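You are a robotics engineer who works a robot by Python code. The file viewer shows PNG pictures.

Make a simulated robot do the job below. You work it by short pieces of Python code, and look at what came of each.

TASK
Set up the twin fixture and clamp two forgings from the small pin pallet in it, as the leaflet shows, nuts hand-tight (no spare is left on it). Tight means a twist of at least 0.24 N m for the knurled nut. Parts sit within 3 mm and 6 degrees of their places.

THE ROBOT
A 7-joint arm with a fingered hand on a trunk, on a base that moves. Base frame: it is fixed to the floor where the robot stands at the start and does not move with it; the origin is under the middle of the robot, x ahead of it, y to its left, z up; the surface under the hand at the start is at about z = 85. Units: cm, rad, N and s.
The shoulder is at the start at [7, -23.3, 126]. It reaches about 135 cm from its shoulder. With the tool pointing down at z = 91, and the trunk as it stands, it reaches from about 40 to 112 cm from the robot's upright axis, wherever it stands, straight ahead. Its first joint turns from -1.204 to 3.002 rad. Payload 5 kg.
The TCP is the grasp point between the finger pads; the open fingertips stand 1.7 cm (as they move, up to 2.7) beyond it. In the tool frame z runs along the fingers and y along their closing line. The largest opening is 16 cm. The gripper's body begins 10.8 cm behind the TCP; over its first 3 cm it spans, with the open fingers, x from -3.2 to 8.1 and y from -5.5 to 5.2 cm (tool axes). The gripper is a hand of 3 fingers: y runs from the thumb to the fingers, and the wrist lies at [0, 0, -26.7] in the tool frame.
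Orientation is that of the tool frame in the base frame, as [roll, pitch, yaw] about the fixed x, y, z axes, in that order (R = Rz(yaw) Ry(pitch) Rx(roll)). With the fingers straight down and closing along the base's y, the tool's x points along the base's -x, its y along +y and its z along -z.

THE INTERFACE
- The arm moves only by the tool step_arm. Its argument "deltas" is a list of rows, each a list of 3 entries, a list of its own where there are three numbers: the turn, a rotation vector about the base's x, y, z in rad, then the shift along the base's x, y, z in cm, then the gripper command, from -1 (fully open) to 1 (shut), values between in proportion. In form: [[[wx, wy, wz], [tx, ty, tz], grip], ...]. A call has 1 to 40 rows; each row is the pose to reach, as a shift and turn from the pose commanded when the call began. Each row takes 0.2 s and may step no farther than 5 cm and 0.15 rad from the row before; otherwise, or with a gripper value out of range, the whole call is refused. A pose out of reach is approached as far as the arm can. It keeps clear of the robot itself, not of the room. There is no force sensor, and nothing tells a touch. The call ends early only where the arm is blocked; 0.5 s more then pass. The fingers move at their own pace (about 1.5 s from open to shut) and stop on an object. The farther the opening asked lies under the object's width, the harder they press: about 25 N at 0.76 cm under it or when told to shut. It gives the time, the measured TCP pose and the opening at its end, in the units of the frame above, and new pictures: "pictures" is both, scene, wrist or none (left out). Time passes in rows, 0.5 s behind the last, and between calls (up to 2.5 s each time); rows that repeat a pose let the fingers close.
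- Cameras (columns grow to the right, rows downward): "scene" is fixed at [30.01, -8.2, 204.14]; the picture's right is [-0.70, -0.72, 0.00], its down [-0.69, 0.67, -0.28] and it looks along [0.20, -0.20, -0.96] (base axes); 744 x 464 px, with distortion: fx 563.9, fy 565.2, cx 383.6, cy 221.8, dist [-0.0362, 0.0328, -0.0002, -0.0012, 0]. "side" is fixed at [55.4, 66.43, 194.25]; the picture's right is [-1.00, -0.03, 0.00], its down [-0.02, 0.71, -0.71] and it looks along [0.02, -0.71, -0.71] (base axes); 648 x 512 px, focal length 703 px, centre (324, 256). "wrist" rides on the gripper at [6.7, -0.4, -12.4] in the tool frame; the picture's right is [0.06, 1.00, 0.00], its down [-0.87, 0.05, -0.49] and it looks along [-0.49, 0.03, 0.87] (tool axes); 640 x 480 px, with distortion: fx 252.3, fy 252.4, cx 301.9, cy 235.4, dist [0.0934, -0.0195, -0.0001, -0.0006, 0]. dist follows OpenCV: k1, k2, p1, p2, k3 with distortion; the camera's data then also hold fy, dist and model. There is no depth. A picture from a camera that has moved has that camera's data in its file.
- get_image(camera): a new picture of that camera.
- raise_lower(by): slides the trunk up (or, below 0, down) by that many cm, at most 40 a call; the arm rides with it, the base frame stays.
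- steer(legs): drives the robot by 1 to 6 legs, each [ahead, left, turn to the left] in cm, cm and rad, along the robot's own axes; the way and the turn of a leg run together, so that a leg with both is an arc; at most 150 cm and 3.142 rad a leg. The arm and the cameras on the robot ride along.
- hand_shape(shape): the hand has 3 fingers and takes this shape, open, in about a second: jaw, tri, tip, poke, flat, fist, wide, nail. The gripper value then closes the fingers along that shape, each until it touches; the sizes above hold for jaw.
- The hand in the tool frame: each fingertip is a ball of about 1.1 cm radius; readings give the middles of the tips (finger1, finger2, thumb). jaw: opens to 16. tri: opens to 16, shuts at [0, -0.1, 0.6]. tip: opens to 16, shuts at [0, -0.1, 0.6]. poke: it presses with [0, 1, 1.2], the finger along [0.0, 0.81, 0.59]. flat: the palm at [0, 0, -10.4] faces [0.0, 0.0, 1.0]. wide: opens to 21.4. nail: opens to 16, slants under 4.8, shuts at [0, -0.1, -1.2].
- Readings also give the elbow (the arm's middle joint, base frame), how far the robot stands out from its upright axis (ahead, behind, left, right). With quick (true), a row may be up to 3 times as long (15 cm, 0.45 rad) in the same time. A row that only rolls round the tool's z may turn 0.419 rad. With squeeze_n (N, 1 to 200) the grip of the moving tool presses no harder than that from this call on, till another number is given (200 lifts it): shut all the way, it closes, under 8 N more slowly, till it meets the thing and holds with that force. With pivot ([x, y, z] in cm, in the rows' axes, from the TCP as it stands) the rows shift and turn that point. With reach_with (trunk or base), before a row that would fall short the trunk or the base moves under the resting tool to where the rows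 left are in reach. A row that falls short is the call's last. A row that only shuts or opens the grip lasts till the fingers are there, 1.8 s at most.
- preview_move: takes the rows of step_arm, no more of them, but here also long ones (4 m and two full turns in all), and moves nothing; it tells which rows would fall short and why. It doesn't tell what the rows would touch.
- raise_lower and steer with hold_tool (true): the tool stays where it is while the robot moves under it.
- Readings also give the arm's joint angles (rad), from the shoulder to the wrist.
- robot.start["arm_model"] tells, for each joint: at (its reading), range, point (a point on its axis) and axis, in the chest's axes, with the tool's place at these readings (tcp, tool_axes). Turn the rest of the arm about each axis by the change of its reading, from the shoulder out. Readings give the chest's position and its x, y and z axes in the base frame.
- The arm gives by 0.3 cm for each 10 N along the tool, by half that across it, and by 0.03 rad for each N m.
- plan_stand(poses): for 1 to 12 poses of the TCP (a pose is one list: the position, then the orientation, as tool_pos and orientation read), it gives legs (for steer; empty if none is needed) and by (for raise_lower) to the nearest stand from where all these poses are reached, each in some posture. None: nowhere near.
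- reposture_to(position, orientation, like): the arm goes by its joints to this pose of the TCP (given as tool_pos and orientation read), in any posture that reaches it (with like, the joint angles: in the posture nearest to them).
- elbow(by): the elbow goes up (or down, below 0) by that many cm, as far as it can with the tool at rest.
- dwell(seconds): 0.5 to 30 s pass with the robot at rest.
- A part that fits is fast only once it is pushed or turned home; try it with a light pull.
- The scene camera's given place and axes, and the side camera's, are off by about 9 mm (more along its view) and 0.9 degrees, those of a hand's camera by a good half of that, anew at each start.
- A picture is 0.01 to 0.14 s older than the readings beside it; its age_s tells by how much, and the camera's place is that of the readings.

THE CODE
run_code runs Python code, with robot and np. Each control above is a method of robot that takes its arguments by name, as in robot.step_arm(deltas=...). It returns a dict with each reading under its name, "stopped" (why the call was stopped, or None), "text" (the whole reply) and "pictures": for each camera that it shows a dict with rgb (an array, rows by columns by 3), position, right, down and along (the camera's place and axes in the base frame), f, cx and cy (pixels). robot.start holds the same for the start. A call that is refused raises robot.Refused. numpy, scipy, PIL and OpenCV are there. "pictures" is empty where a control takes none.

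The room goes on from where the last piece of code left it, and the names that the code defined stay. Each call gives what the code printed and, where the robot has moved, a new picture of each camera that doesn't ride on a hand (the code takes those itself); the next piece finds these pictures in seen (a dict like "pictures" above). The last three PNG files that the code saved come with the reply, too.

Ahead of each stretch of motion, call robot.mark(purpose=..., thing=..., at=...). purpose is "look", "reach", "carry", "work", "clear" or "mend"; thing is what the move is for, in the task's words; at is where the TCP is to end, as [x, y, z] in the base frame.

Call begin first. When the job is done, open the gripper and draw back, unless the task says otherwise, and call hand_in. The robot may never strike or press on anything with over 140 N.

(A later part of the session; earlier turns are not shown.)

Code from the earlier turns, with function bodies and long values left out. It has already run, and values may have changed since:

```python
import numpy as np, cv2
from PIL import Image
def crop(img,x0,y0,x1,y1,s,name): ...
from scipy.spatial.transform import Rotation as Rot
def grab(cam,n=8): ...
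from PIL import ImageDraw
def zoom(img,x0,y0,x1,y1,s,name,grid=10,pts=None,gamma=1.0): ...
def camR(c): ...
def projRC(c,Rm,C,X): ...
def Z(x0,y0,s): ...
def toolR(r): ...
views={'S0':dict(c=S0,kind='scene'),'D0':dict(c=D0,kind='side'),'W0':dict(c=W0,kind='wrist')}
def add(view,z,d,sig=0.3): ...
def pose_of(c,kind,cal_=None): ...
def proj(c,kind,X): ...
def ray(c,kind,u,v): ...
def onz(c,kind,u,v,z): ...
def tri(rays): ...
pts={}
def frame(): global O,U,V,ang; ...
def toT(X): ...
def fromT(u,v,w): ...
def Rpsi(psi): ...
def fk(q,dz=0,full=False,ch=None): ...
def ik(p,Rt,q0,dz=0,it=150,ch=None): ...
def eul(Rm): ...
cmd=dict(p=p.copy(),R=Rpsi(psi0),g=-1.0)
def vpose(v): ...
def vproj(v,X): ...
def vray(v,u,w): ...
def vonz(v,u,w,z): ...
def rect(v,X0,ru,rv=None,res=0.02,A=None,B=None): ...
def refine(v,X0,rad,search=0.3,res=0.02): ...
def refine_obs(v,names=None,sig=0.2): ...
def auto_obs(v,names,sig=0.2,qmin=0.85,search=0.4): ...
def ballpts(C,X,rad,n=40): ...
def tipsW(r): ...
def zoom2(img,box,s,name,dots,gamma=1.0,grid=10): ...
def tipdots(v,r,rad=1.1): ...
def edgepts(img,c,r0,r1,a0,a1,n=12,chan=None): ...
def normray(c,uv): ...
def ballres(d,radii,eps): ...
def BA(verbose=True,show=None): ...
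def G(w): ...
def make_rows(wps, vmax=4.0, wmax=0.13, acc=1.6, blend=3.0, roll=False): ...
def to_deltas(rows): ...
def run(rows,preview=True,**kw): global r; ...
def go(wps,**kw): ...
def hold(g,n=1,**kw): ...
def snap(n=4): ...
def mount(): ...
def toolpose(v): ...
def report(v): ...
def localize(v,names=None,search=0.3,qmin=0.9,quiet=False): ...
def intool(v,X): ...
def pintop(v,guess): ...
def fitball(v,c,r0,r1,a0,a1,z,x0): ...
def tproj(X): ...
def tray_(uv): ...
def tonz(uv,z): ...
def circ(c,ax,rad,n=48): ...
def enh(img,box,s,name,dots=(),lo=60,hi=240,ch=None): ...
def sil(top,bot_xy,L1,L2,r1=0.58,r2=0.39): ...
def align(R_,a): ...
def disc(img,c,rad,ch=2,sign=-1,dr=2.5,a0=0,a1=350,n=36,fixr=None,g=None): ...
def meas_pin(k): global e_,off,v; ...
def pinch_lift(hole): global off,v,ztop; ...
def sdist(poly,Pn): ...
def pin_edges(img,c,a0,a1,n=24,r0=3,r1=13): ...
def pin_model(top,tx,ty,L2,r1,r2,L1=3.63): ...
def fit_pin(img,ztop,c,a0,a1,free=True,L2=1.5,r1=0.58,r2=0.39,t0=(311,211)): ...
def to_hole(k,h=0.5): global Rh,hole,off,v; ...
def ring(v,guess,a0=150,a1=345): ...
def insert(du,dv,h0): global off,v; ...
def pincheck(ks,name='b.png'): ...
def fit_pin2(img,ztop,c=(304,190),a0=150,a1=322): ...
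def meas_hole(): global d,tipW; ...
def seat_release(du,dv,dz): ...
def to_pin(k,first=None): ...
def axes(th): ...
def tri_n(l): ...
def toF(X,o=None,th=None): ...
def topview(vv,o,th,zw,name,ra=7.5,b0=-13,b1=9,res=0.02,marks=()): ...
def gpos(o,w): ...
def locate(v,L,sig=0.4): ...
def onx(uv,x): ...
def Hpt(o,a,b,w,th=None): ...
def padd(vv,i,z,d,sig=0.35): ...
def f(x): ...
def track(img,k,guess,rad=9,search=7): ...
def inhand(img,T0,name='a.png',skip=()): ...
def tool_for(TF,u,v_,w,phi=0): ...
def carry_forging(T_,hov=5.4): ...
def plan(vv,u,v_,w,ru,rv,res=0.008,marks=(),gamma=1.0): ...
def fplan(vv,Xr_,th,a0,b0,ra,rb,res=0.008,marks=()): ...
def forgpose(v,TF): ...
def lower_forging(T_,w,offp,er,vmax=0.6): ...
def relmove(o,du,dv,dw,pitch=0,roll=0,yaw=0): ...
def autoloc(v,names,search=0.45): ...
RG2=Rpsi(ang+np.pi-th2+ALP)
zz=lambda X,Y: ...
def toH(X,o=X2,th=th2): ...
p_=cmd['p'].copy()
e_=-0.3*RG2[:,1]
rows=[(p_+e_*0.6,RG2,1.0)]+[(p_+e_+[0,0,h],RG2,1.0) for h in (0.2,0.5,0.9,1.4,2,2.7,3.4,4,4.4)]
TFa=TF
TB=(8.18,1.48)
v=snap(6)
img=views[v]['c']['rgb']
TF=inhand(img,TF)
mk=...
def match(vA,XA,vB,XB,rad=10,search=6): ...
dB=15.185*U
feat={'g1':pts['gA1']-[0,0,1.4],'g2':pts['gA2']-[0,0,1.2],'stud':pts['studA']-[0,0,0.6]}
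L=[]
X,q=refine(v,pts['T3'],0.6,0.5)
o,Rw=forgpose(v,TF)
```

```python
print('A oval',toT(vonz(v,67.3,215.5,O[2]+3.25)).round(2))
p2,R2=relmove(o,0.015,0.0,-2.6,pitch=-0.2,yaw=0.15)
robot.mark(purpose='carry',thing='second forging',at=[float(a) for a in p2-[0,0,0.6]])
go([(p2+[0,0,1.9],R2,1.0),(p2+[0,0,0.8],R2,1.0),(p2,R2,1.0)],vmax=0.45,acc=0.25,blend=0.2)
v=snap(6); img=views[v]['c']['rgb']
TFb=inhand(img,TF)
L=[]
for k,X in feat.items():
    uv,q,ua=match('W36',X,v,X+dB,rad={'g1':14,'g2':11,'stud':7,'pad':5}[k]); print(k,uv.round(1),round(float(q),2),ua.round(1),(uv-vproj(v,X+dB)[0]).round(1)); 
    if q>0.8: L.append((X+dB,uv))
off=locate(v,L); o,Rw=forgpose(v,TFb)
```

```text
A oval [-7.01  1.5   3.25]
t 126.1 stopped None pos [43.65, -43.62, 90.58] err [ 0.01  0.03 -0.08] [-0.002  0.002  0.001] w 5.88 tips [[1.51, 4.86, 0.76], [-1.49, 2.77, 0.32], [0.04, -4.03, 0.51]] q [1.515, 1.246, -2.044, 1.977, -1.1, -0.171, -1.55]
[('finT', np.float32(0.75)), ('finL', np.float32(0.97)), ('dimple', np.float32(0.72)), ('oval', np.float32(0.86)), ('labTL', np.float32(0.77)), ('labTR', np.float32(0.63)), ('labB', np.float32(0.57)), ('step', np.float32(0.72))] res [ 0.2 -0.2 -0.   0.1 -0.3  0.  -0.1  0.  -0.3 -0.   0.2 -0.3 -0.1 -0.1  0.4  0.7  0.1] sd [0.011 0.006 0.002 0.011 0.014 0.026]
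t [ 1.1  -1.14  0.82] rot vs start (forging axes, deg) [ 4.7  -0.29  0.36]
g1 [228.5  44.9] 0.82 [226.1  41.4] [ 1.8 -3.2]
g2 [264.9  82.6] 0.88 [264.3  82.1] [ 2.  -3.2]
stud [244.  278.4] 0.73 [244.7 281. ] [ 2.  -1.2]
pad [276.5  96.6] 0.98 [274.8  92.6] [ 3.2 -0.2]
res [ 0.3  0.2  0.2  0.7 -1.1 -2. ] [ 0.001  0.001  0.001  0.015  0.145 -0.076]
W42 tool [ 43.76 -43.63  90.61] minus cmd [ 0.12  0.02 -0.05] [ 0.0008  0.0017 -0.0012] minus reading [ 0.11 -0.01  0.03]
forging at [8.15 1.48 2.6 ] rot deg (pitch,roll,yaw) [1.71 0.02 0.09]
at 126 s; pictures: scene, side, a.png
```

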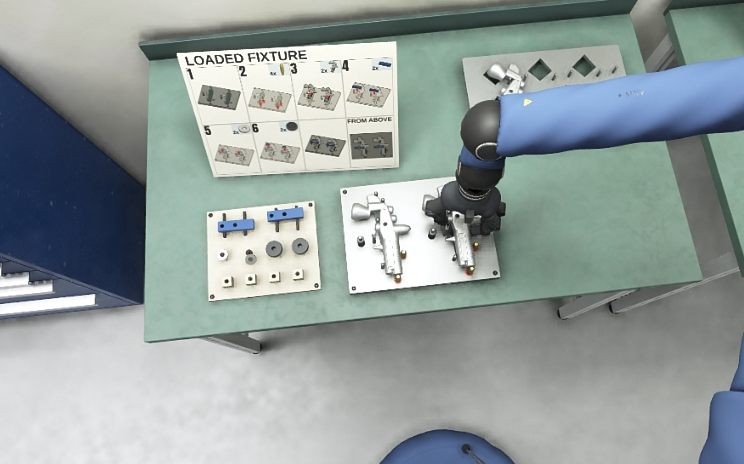

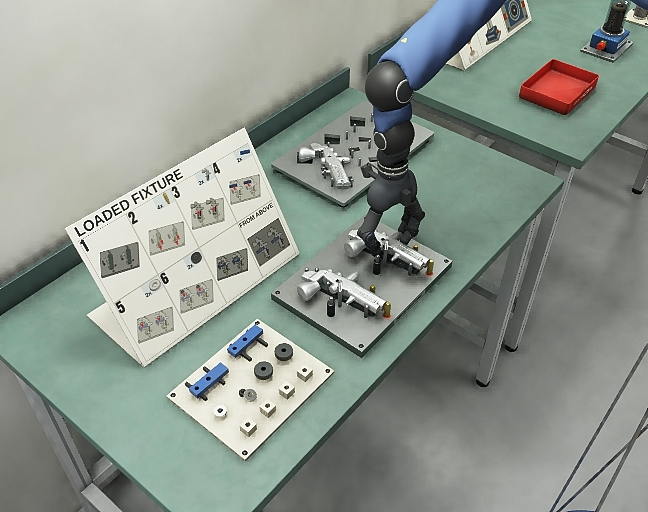

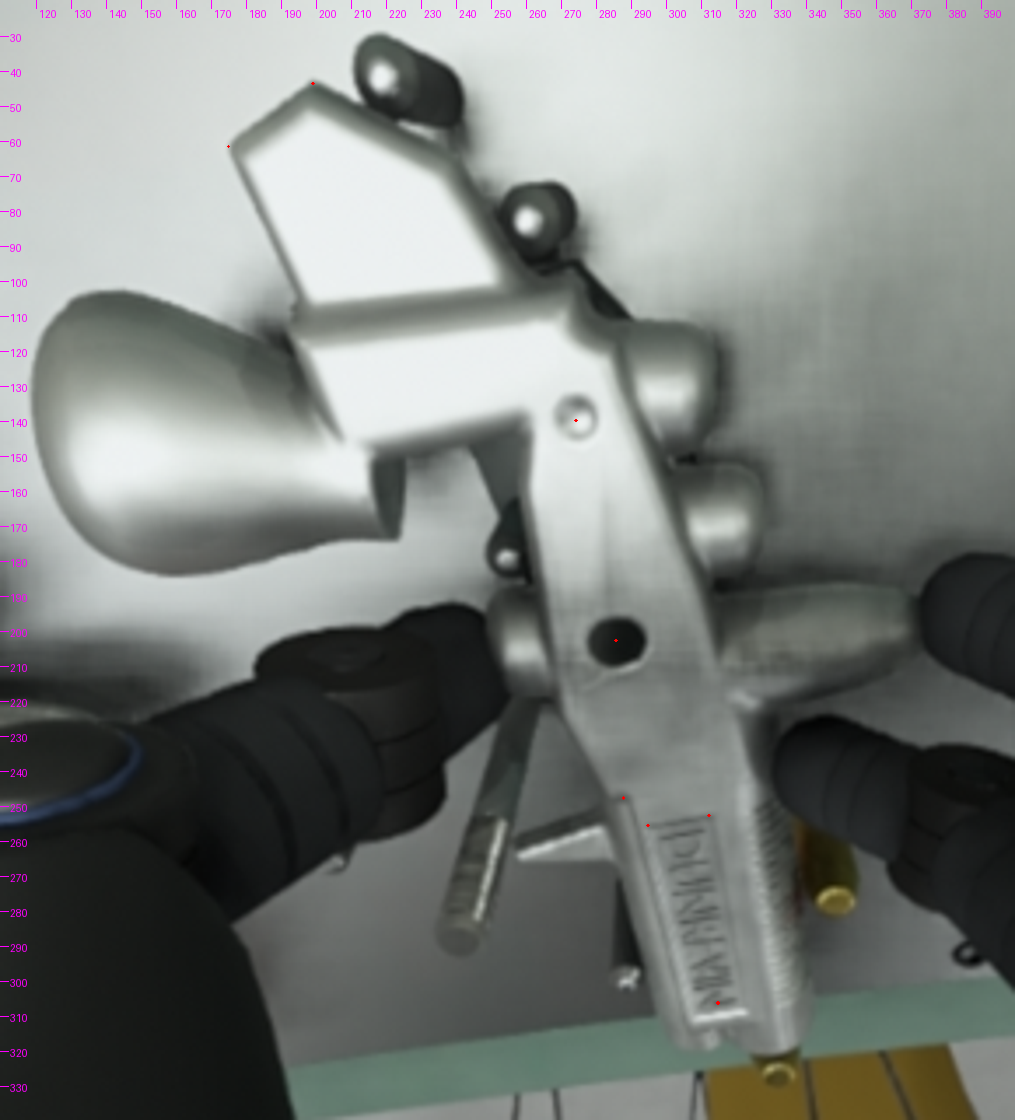

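```python
p2,R2=relmove(o,0.0,0.0,-0.58,pitch=-1.7)
robot.mark(purpose='carry',thing='second forging',at=[float(a) for a in p2])
go([(p2,R2,1.0)],vmax=0.2,acc=0.2,blend=0.03,wmax=0.012)
v=snap(6); img=views[v]['c']['rgb']
TFc=inhand(img,TFb)
L=[]
for k,X in feat.items():
    uv,q,ua=match('W37',X,v,X+dB,rad={'g1':14,'g2':11,'stud':7,'pad':5}[k]); print(k,uv.round(1),round(float(q),2),ua.round(1),(uv-vproj(v,X+dB)[0]).round(1)); 
    if q>0.7: L.append((X+dB,uv))
off=locate(v,L); o,Rw=forgpose(v,TFc)
```

```text
t 127.3 stopped None pos [43.67, -43.82, 90.12] err [ 0.01 -0.15 -0.  ] [ 0.    -0.002  0.004] w 5.88 tips [[1.51, 4.86, 0.76], [-1.52, 2.74, 0.43], [0.04, -4.03, 0.51]] q [1.506, 1.241, -2.042, 1.955, -1.094, -0.136, -1.569]
[('finT', np.float32(0.64)), ('finL', np.float32(0.97)), ('dimple', np.float32(0.73)), ('oval', np.float32(0.85)), ('labTL', np.float32(0.76)), ('labTR', np.float32(0.65)), ('labB', np.float32(0.56)), ('step', np.float32(0.68))] res [-0.1 -0.   0.2 -0.  -0.3  0.1 -0.  -0.1 -0.2 -0.   0.3 -0.3 -0.2  0.   0.7  0.7  0.1] sd [0.011 0.006 0.002 0.011 0.015 0.026]
t [ 1.1  -1.14  0.84] rot vs start (forging axes, deg) [ 4.86 -0.32  0.16]
g1 [223.1  42.3] 0.74 [221.4  40. ] [-3.5 -3. ]
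g2 [262.3  82.2] 0.9 [262.1  82.7] [-2.5 -3.5]
stud [237.2 287.1] 0.7 [243.8 287.5] [-5.8 -0.5]
pad [274.7  96.2] 0.98 [273.  93.] [-0.8 -0.5]
res [ 0.4 -0.1 -0.2  1.3  1.5  0.1 -1.7 -1.3] [-0.001 -0.002  0.008 -0.168 -0.036 -0.07 ]
W43 tool [ 43.67 -43.75  90.04] minus cmd [ 0.01 -0.08 -0.09] [ 0.002  -0.0043  0.0122] minus reading [-0.    0.07 -0.08]
forging at [8.28 1.44 1.97] rot deg (pitch,roll,yaw) [0.39 0.25 0.65]
at 127 s; pictures: scene, side, a.png
```

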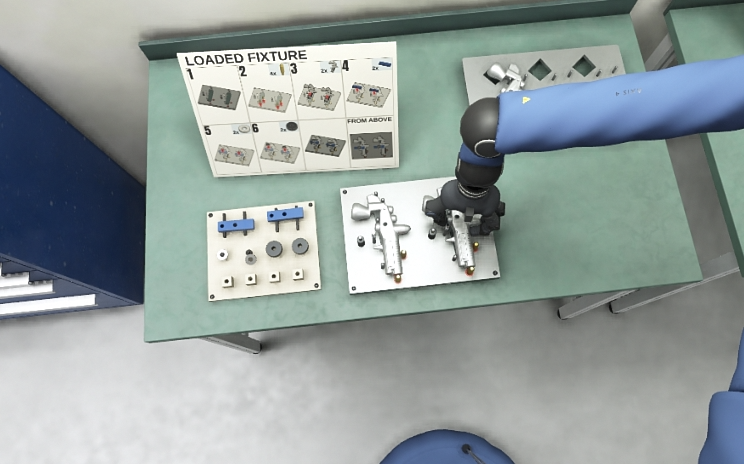

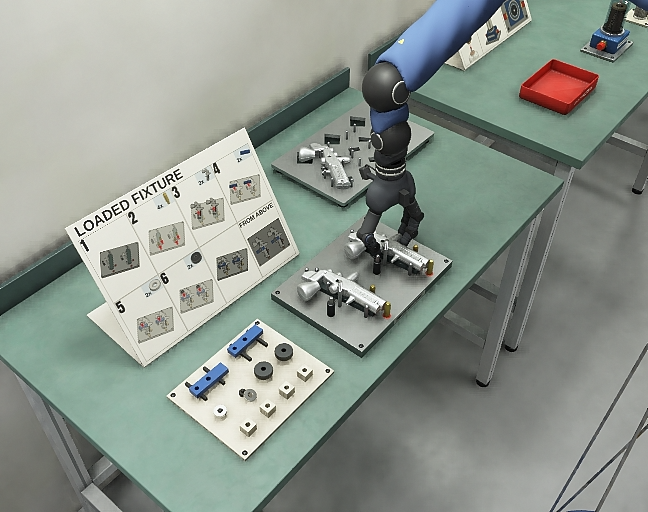

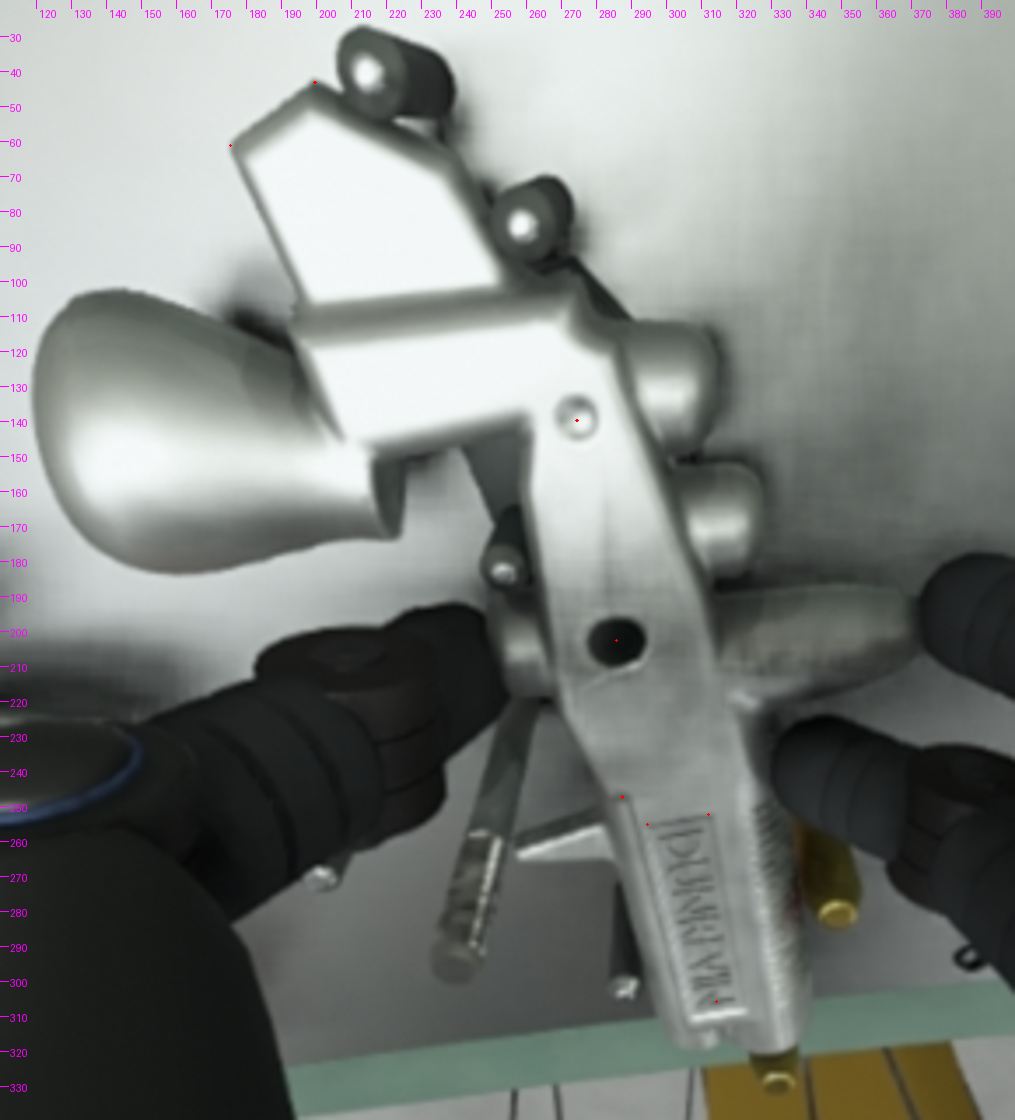

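```python
for k in views:
    if views[k]['kind']=='wrist':
        try:
            p_,R_=toolpose(k); print(k,toT(p_).round(1),np.degrees(Rot.from_matrix(R_).as_euler('xyz')).round(0),'cam',toT(vpose(k)[1]).round(1), None if 'e' not in views[k] else 'e')
        except Exception as e: print(k,e)
for k in ['s1a','s1b','s2a','s2b','w1','w2','n1','n2']: print(k,toT(pts[k]).round(2))
```

```text
W0 [21.1  5.6 33.6] [ 180.   -0. -180.] cam [25.6  0.9 47.2] e
W1 [23.4 -6.7 55.6] [180.  -0. 180.] cam [ 27.9 -11.5  69.2] e
W2 [-4.3 -6.  17.3] [-180.   -0.  142.] cam [ -3.7 -12.5  30.9] e
W3 [-26.4  -6.5  10. ] [ 180.    0. -128.] cam [-19.9  -5.8  23.6] e
W4 [-26.4  -6.1   3.3] [ 180.   -0. -128.] cam [-19.9  -5.4  16.9] e
W5 [-26.4  -5.8   3.2] [ 180.   -0. -128.] cam [-19.9  -5.1  16.8] e
W6 [-27.3  -6.6   3.2] [ 180.   -0. -128.] cam [-20.8  -5.9  16.8] e
W7 [-27.2  -6.4   3.3] [ 180.   -0. -128.] cam [-20.7  -5.7  16.9] e
W8 [-27.1  -6.4   8.3] [ 180.   -0. -128.] cam [-20.6  -5.7  21.9] e
W9 [-4.5 -4.7  5.4] [ 178.    0. -128.] cam [ 2.1 -3.6 18.9] e
W10 [-4.3 -4.8  3.4] [ 178.    0. -128.] cam [ 2.2 -3.8 16.9] e
W11 [-3.9 -4.1  3.2] [ 178.    0. -128.] cam [ 2.6 -3.1 16.8] e
W12 [-3.9 -3.9  2.7] [ 178.    0. -128.] cam [ 2.7 -2.8 16.2] e
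W13 [-3.9 -4.8  3.3] [ 178.    0. -128.] cam [ 2.7 -3.8 16.9] e
W14 [-32.2  -6.3   3.6] [ 180.   -0. -128.] cam [-25.7  -5.7  17.2] e
W15 [-32.2  -6.3   8.2] [ 180.    0. -128.] cam [-25.7  -5.7  21.8] e
W16 [-6.2 -9.8  4.8] [ 175.   -3. -128.] cam [-0.4 -8.  18.6] e
W17 [-6.4 -9.6  3.2] [ 175.   -3. -128.] cam [-0.6 -7.8 17. ] e
W18 [-37.2  -6.4   3.6] [ 180.    0. -128.] cam [-30.7  -5.7  17.2] e
W19 [-37.3  -6.4   8.2] [ 180.    0. -128.] cam [-30.7  -5.7  21.8] e
W20 [10.7 -4.8  4.9] [ 176.   -2. -128.] cam [16.6 -3.2 18.6] e
W21 [10.5 -4.8  3.4] [ 176.   -2. -128.] cam [16.4 -3.2 17.1] e
W22 [-42.2  -6.4   3.5] [ 180.   -0. -128.] cam [-35.6  -5.8  17.1] e
W23 [-42.3  -6.4   8.2] [ 180.   -0. -128.] cam [-35.7  -5.7  21.8] e
W24 [ 8.9 -9.7  4.7] [ 176.   -1. -128.] cam [15.1 -8.2 18.4] e
W25 [ 8.8 -9.6  3.1] [ 176.   -1. -128.] cam [15.  -8.1 16.8] e
W26 [21.4 24.4 11.1] [-180.    0.  -72.] cam [24.6 30.2 24.7] e
W27 [21.6 24.2  5.2] [180.   0. -71.] cam [24.5 30.  18.8] e
W28 [21.6 24.1  2.2] [-180.   -0.  -71.] cam [24.6 29.9 15.8] e
W29 [21.6 24.1  7.9] [-180.   -0.  -71.] cam [24.6 29.9 21.5] e
W30 [46.5 27.8  5.7] [-180.    0.  -88.] cam [51.1 32.4 19.3] e
W31 [46.4 28.   2.1] [180.   0. -88.] cam [51.  32.7 15.7] e
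W32 [46.3 28.2  6.5] [180.   0. -88.] cam [50.9 33.  20.1] None
W33 [-6.1  0.1  6.3] [179.   4. -52.] cam [-5.1  7.6 19.4] e
W34 [-6.   0.1  4.1] [179.   4. -52.] cam [-5.1  7.6 17.1] e
W35 [-6.   0.1  4.1] [179.   4. -52.] cam [-5.1  7.6 17.1] e
W36 [-6.2  0.2  3.5] [179.   7. -52.] cam [-5.2  8.2 16.2] e
W37 [-6.1  0.2  3. ] [178.   8. -52.] cam [-5.2  8.6 15.5] e
W38 [36.  28.   5.7] [-180.    0.  -88.] cam [40.6 32.7 19.3] e
W39 [35.9 28.3  2.1] [180.   0. -88.] cam [40.5 33.  15.7] None
W40 [35.8 28.4  6.4] [180.   0. -88.] cam [40.4 33.1 20. ] None
W41 [9.  0.1 6.2] [180.   3. -52.] cam [10.1  7.3 19.4] e
W42 [9.  0.2 3.5] [179.   3. -52.] cam [10.   7.4 16.7] e
W43 [9.2 0.2 2.9] [179.   5. -51.] cam [10.1  7.8 15.9] e
s1a [-42.05   5.69   0.77]
s1b [-39.25   5.63   0.76]
s2a [-31.25   6.88   0.76]
s2b [-28.45   6.92   0.77]
w1 [-42.35  -0.5    0.06]
w2 [-36.39  -2.09  -0.28]
n1 [-31.17  -0.47   0.7 ]
n2 [-25.56  -0.47   0.68]
at 127 s; pictures: none, as the robot has not moved
```

```python
a=plan('W15',-28.5,6.8,0.76,6,4.5,res=0.02); b=plan('W19',-28.5,6.8,0.76,6,4.5,res=0.02)
c=plan('W23',-39.2,5.6,0.76,6,4.5,res=0.02); d=plan('W19',-39.2,5.6,0.76,6,4.5,res=0.02)
Image.fromarray(np.vstack([np.hstack([a,b]),np.hstack([c,d])])).save('a.png')
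Image.fromarray(views['W19']['c']['rgb']).resize((1280,960),Image.BICUBIC).save('b.png')
D,_=grab('side',8); views['Dx']=dict(c=D,kind='side')
uv=vproj('Dx',fromT(-34,2,0))[0]
zoom(D['rgb'],int(uv[0])-70,int(uv[1])-55,int(uv[0])+70,int(uv[1])+60,8,'c.png')
```

```text
at 127 s; pictures: a.png, b.png, c.png
```

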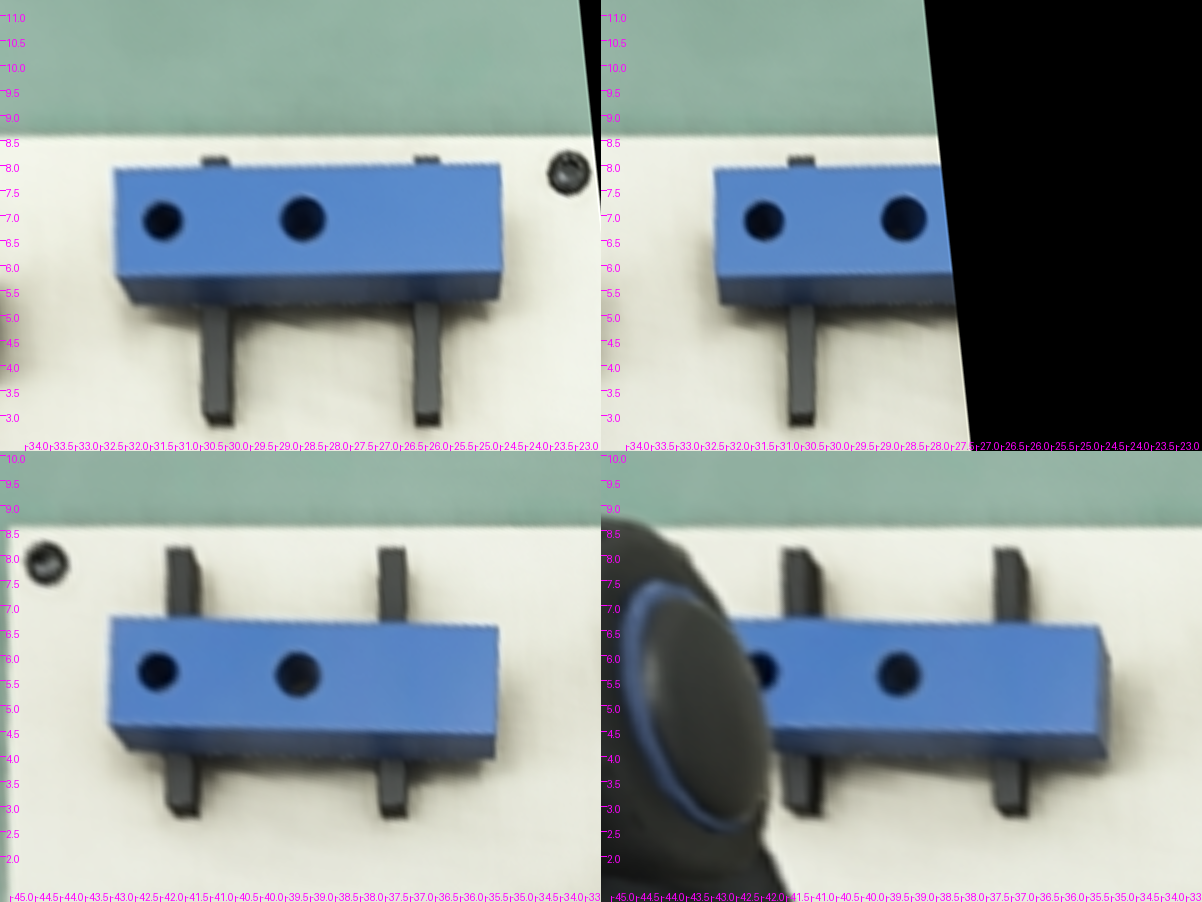

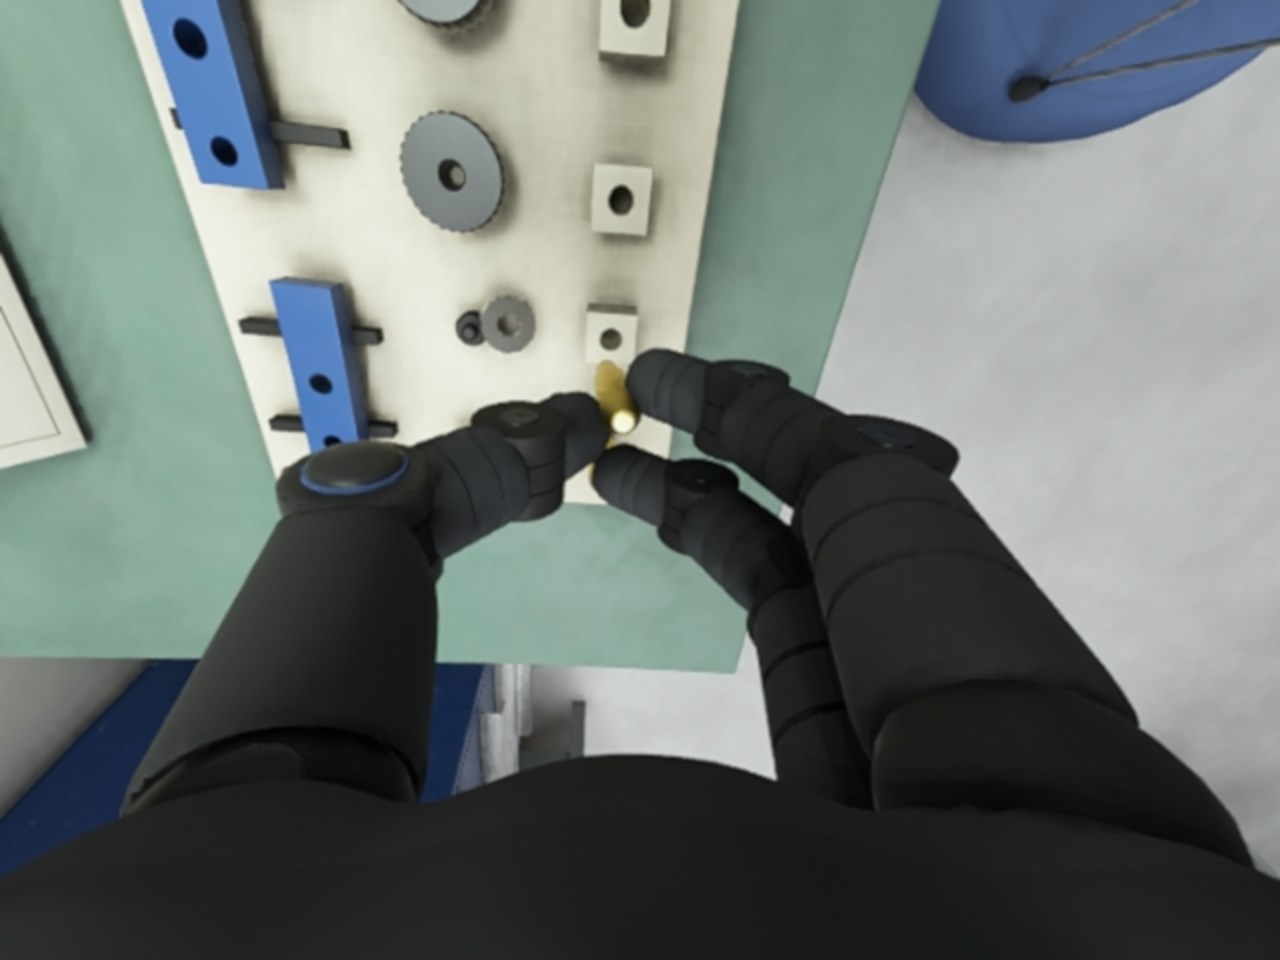

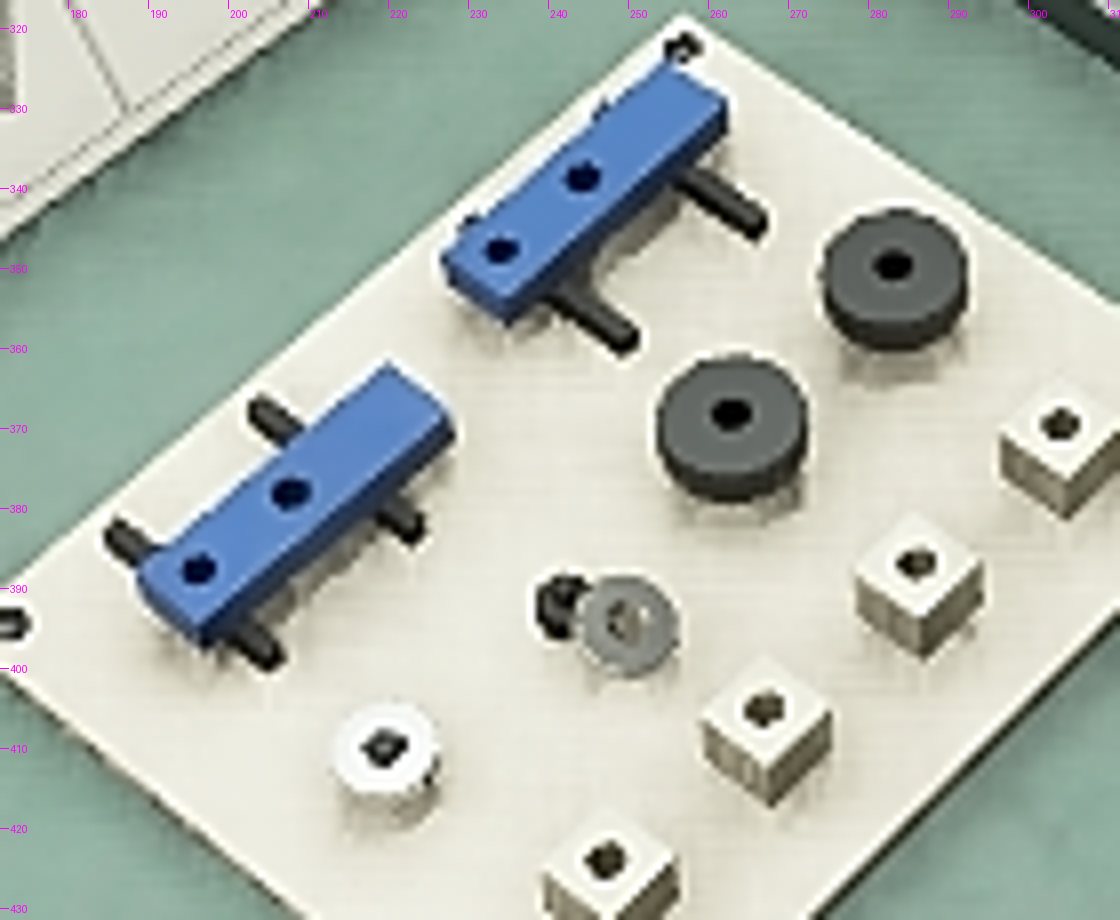

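```python
def unwrap(vv,u,v_,w0,w1,half=0.9,res=0.01):
    C=vpose(vv)[1]; X0=fromT(u,v_,0); d=(X0-C)[:2]; d/=np.linalg.norm(d); n=np.array([d[1],-d[0],0])
    s=np.arange(-half,half+res/2,res); ws=np.arange(w1,w0,-res*2)
    X=X0+s[None,:,None]*n+ws[:,None,None]*np.array([0,0,1.])
    uv=vproj(vv,X.reshape(-1,3)).reshape(len(ws),len(s),2).astype(np.float32)
    return cv2.remap(views[vv]['c']['rgb'],uv[...,0],uv[...,1],cv2.INTER_CUBIC),n,np.linalg.norm((X0-C)[:2])
def strip(vs,u,v_,w0,w1,name,half=0.9):
    ims=[]
    for vv in vs:
        a,n,dist=unwrap(vv,u,v_,w0,w1,half); a=(255*(a/255.)**0.7).astype(np.uint8); im=Image.fromarray(a); d_=ImageDraw.Draw(im)
        for s in (-0.4,0,0.4):
            for y in range(0,a.shape[0],25): d_.line([((s+half)*100,y),((s+half)*100,y+4)],fill=(255,0,0))
        d_.text((2,2),'%s %.2f %.2f'%(vv,n@U,n@V),fill=(255,255,0)); ims.append(np.array(im))
    k=7; 
    while len(ims)%k: ims.append(np.zeros_like(ims[0]))
    Image.fromarray(np.vstack([np.hstack(ims[i:i+k]) for i in range(0,len(ims),k)])).save(name)
strip(['W2','W9','W10','W11','W13','W16','W17','W20','W24','W33','W34','W36','W37','W41'],-9.68,-1.22,-0.3,7.8,'a.png')
strip(['W2','W9','W10','W20','W21','W24','W25','W33','W34','W36','W37','W41','W42','W43'],5.505,-1.22,-0.3,7.8,'b.png')
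```

```text
at 127 s; pictures: a.png, b.png
```

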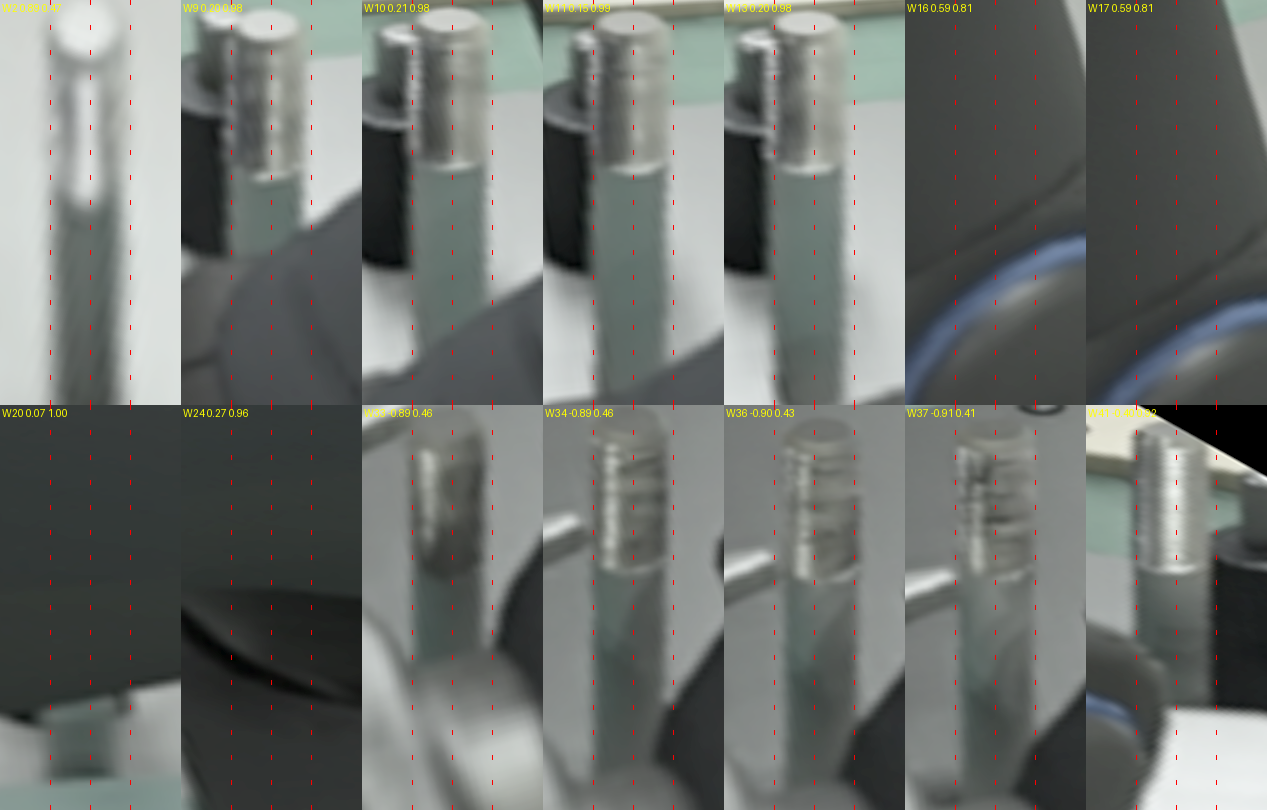

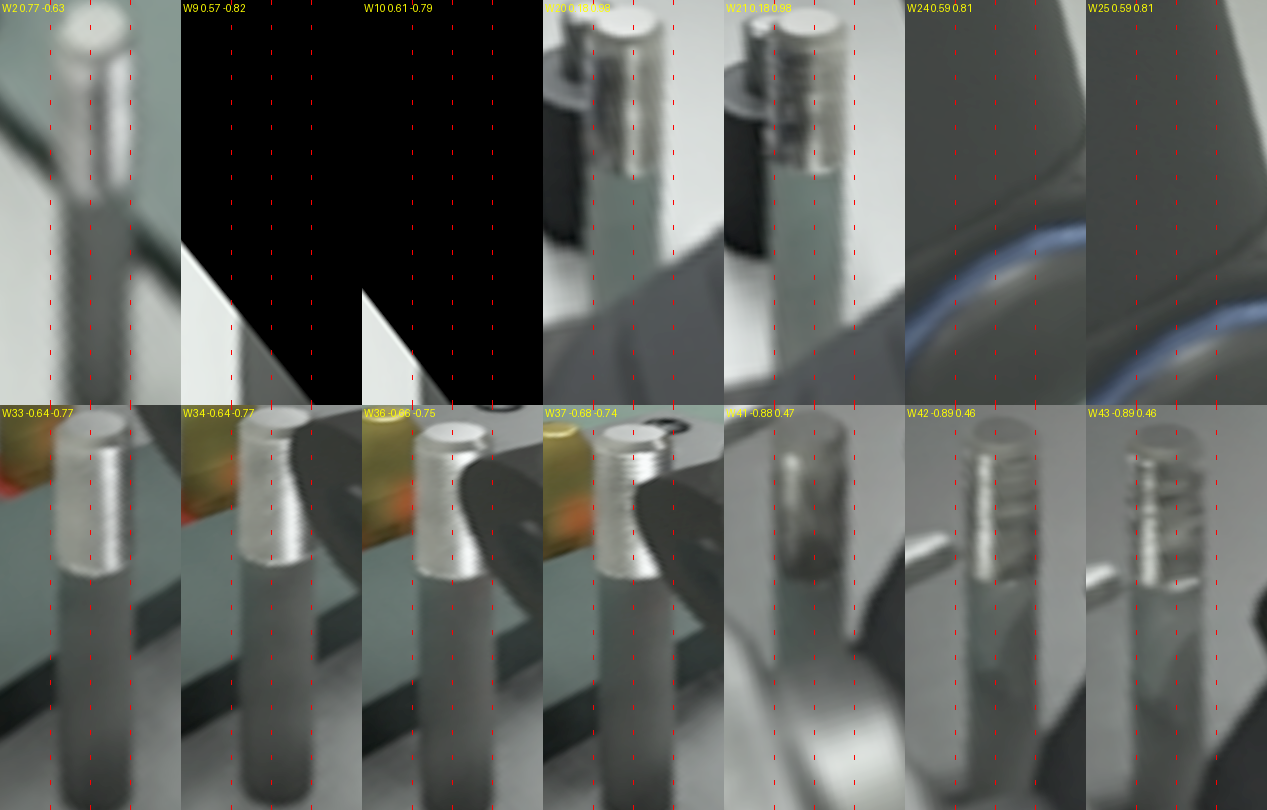

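```python
STUD={'A':np.array([-9.675,-1.27]),'B':np.array([5.515,-1.27])}
def Rdir(phi): return Rpsi(ang+np.pi+phi)   # tool y = +U turned by phi
print(Rdir(0)[:,1],U)
def strap_frame(k):
    a_,b_=toT(pts[k+'a']),toT(pts[k+'b']); phi=np.arctan2(b_[1]-a_[1],b_[0]-a_[0]); return b_,phi
hb,phi=strap_frame('s2'); print(hb,np.degrees(phi))
RS=Rdir(phi)
ph=fromT(hb[0],hb[1],4.6)
p_=cmd['p'].copy()
robot.mark(purpose='clear',thing='second forging',at=[float(p_[0]),float(p_[1]),float(O[2]+10.5)])
hold(G(8.3))
robot.mark(purpose='reach',thing='strap',at=[float(ph[0]),float(ph[1]),float(O[2]+0.96)])
rows=[(p_+[0,0,0.4],cmd['R'],G(8.3)),(p_+[0,0,1.2],cmd['R'],G(8.3))]
c0=dict(cmd); cmd['p']=rows[-1][0]
rows+=make_rows([(np.r_[p_[:2],O[2]+11.0],cmd['R'],G(8.3)),(fromT(-24.5,6.3,10.5),RS,G(8.3)),(ph+[0,0,1.5],RS,G(8.3)),(ph,RS,G(8.3))],vmax=4.2,acc=1.1,blend=2.5)
cmd.update(c0)
print(len(rows)); run(rows)
v=snap(6); img=views[v]['c']['rgb']
off=localize(v,['T1','T2','T3','T4','F1','F4','s1a','s1b','s2a','s2b'])
Image.fromarray(img).resize((1280,960),Image.BICUBIC).save('a.png')
D,_=grab('side',8); views['Dx']=dict(c=D,kind='side')
uv=vproj('Dx',fromT(0,0,3))[0]
zoom(D['rgb'],int(uv[0])-80,int(uv[1])-60,int(uv[0])+80,int(uv[1])+70,7,'b.png')
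S,_=grab('scene',8); views['Sx']=dict(c=S,kind='scene')
uv=vproj('Sx',fromT(0,0,3))[0]
zoom(S['rgb'],int(uv[0])-80,int(uv[1])-60,int(uv[0])+80,int(uv[1])+65,7,'c.png')
```

```text
[-0.62284485 -0.78234538  0.        ] [-0.62284485 -0.78234538  0.        ]
[-28.45456944   6.92196285   0.76694392] 0.8389076591919901
t 128.7 stopped None pos [43.68, -43.72, 90.1] err [ 0.02 -0.05 -0.02] [0.001 0.001 0.002] w 8.3 tips [[1.45, 5.31, 0.67], [-1.49, 5.09, 0.64], [0.0, -5.31, 0.49]] q [1.504, 1.241, -2.04, 1.953, -1.093, -0.134, -1.571]
18
t 132.6 stopped None pos [72.39, -18.53, 91.76] err [ 0.03 -0.    0.04] [0.005 0.005 0.001] w 8.28 tips [[1.49, 5.2, 0.75], [-1.54, 5.22, 0.63], [0.0, -5.31, 0.49]] q [1.506, 0.59, -1.953, 1.461, -1.148, -0.01, -1.606]
W44 [('T1', np.float64(0.96)), ('T2', np.float64(0.93)), ('T3', np.float64(0.95)), ('F1', np.float64(0.96)), ('s1a', np.float64(0.99)), ('s1b', np.float64(0.99))] res [-0.07 -0.02 -0.   -0.18  0.21  0.02 -0.04  0.18  0.07  0.02 -0.03  0.01] e [ 0.0007 -0.0002  0.0003 -0.051  -0.0277  0.0378]
W44 tool [ 72.38 -18.54  91.8 ] minus cmd [ 0.02 -0.01  0.07] [ 0.0045  0.0041 -0.0006] minus reading [-0.01 -0.01  0.04]
at 133 s; pictures: scene, side, a.png, b.png, c.png
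```

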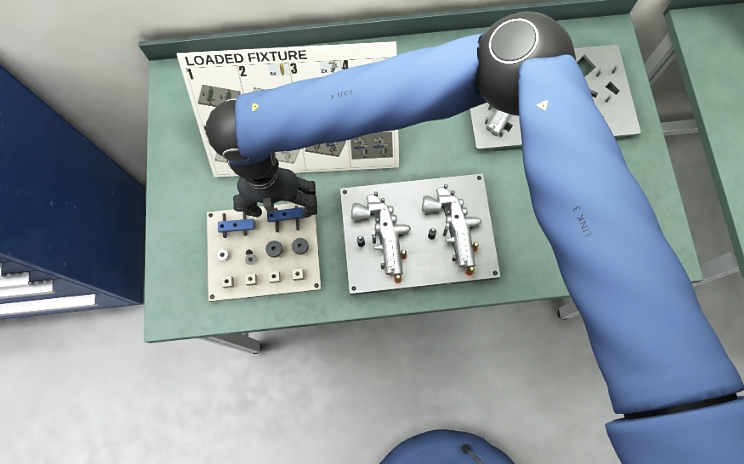

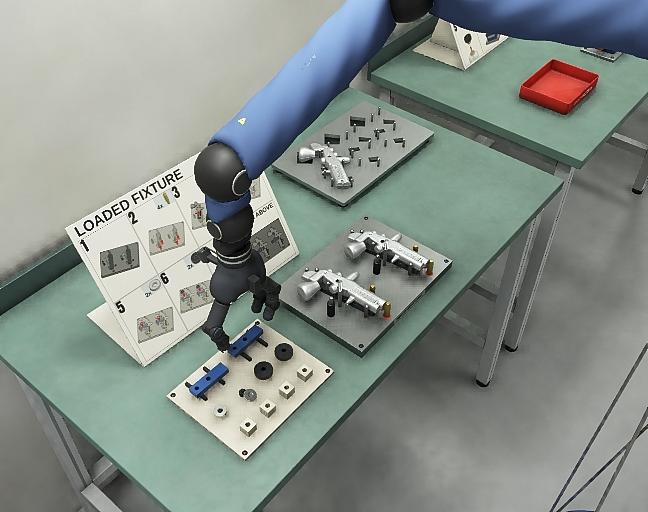

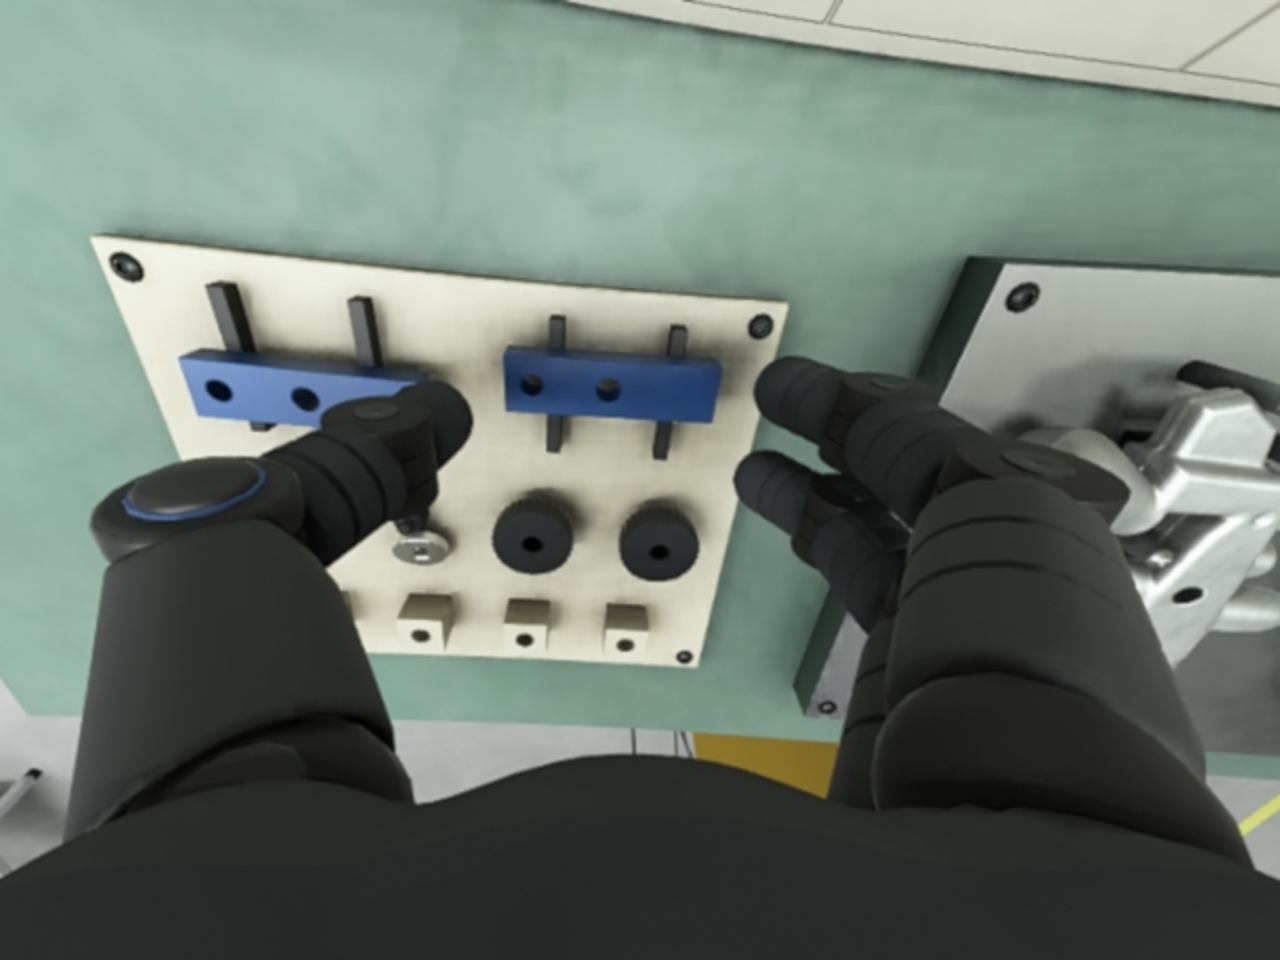

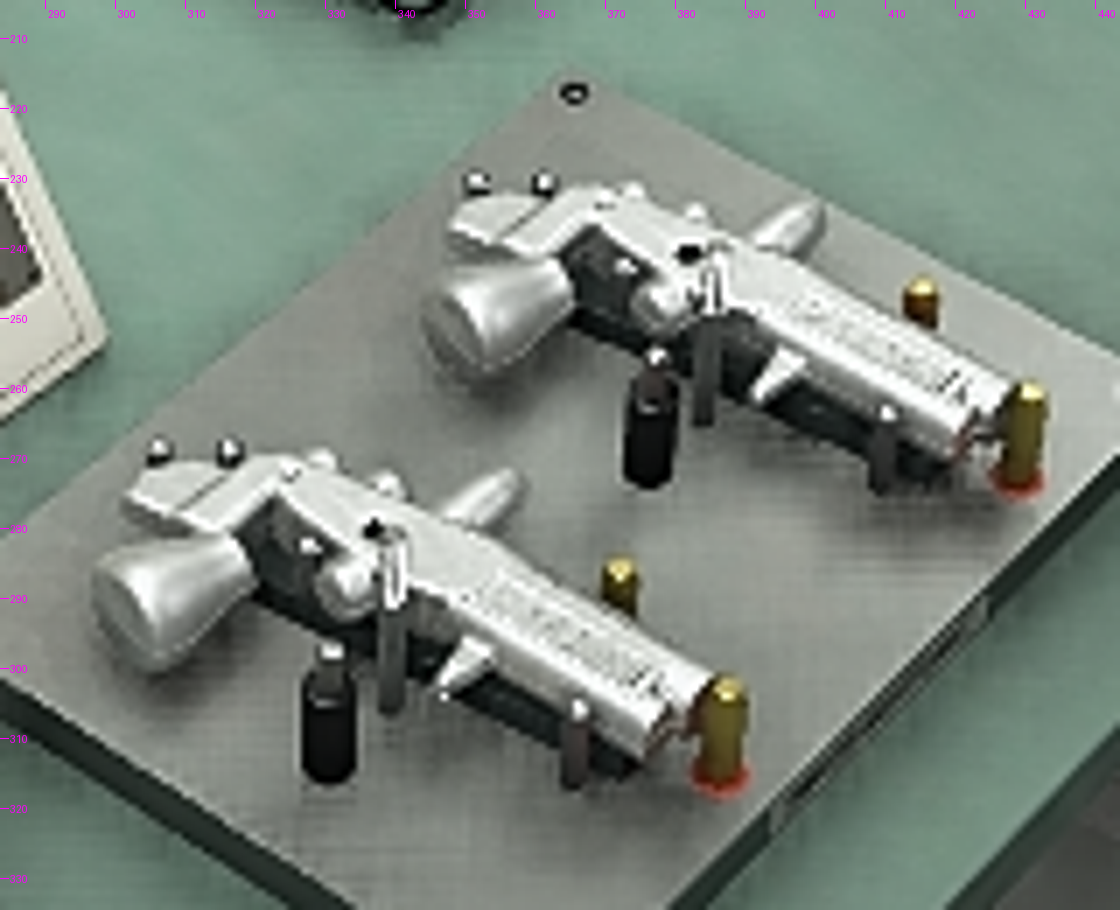

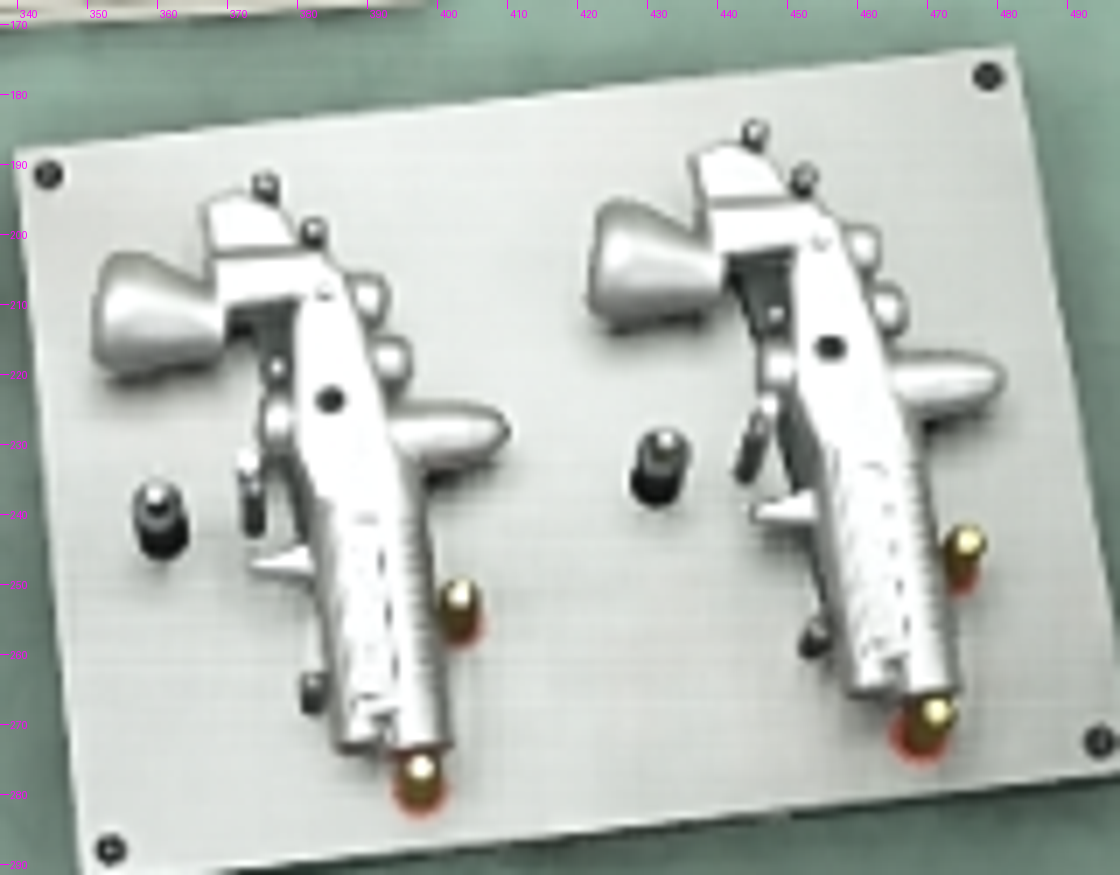

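```python
a=plan(v,-28.4,6.9,0.765,5,2.6,res=0.008,gamma=0.7,marks=[(-31.25,6.88,0.4,(255,0,0)),(-28.455,6.92,0.45,(255,0,0))]); Image.fromarray(a).save('a.png')
b=plan('W15',-28.4,6.9,0.765,5,2.6,res=0.008,gamma=0.7,marks=[(-31.25,6.88,0.4,(255,0,0)),(-28.455,6.92,0.45,(255,0,0))]); Image.fromarray(b).save('b.png')
```

```text
at 133 s; pictures: a.png, b.png
```

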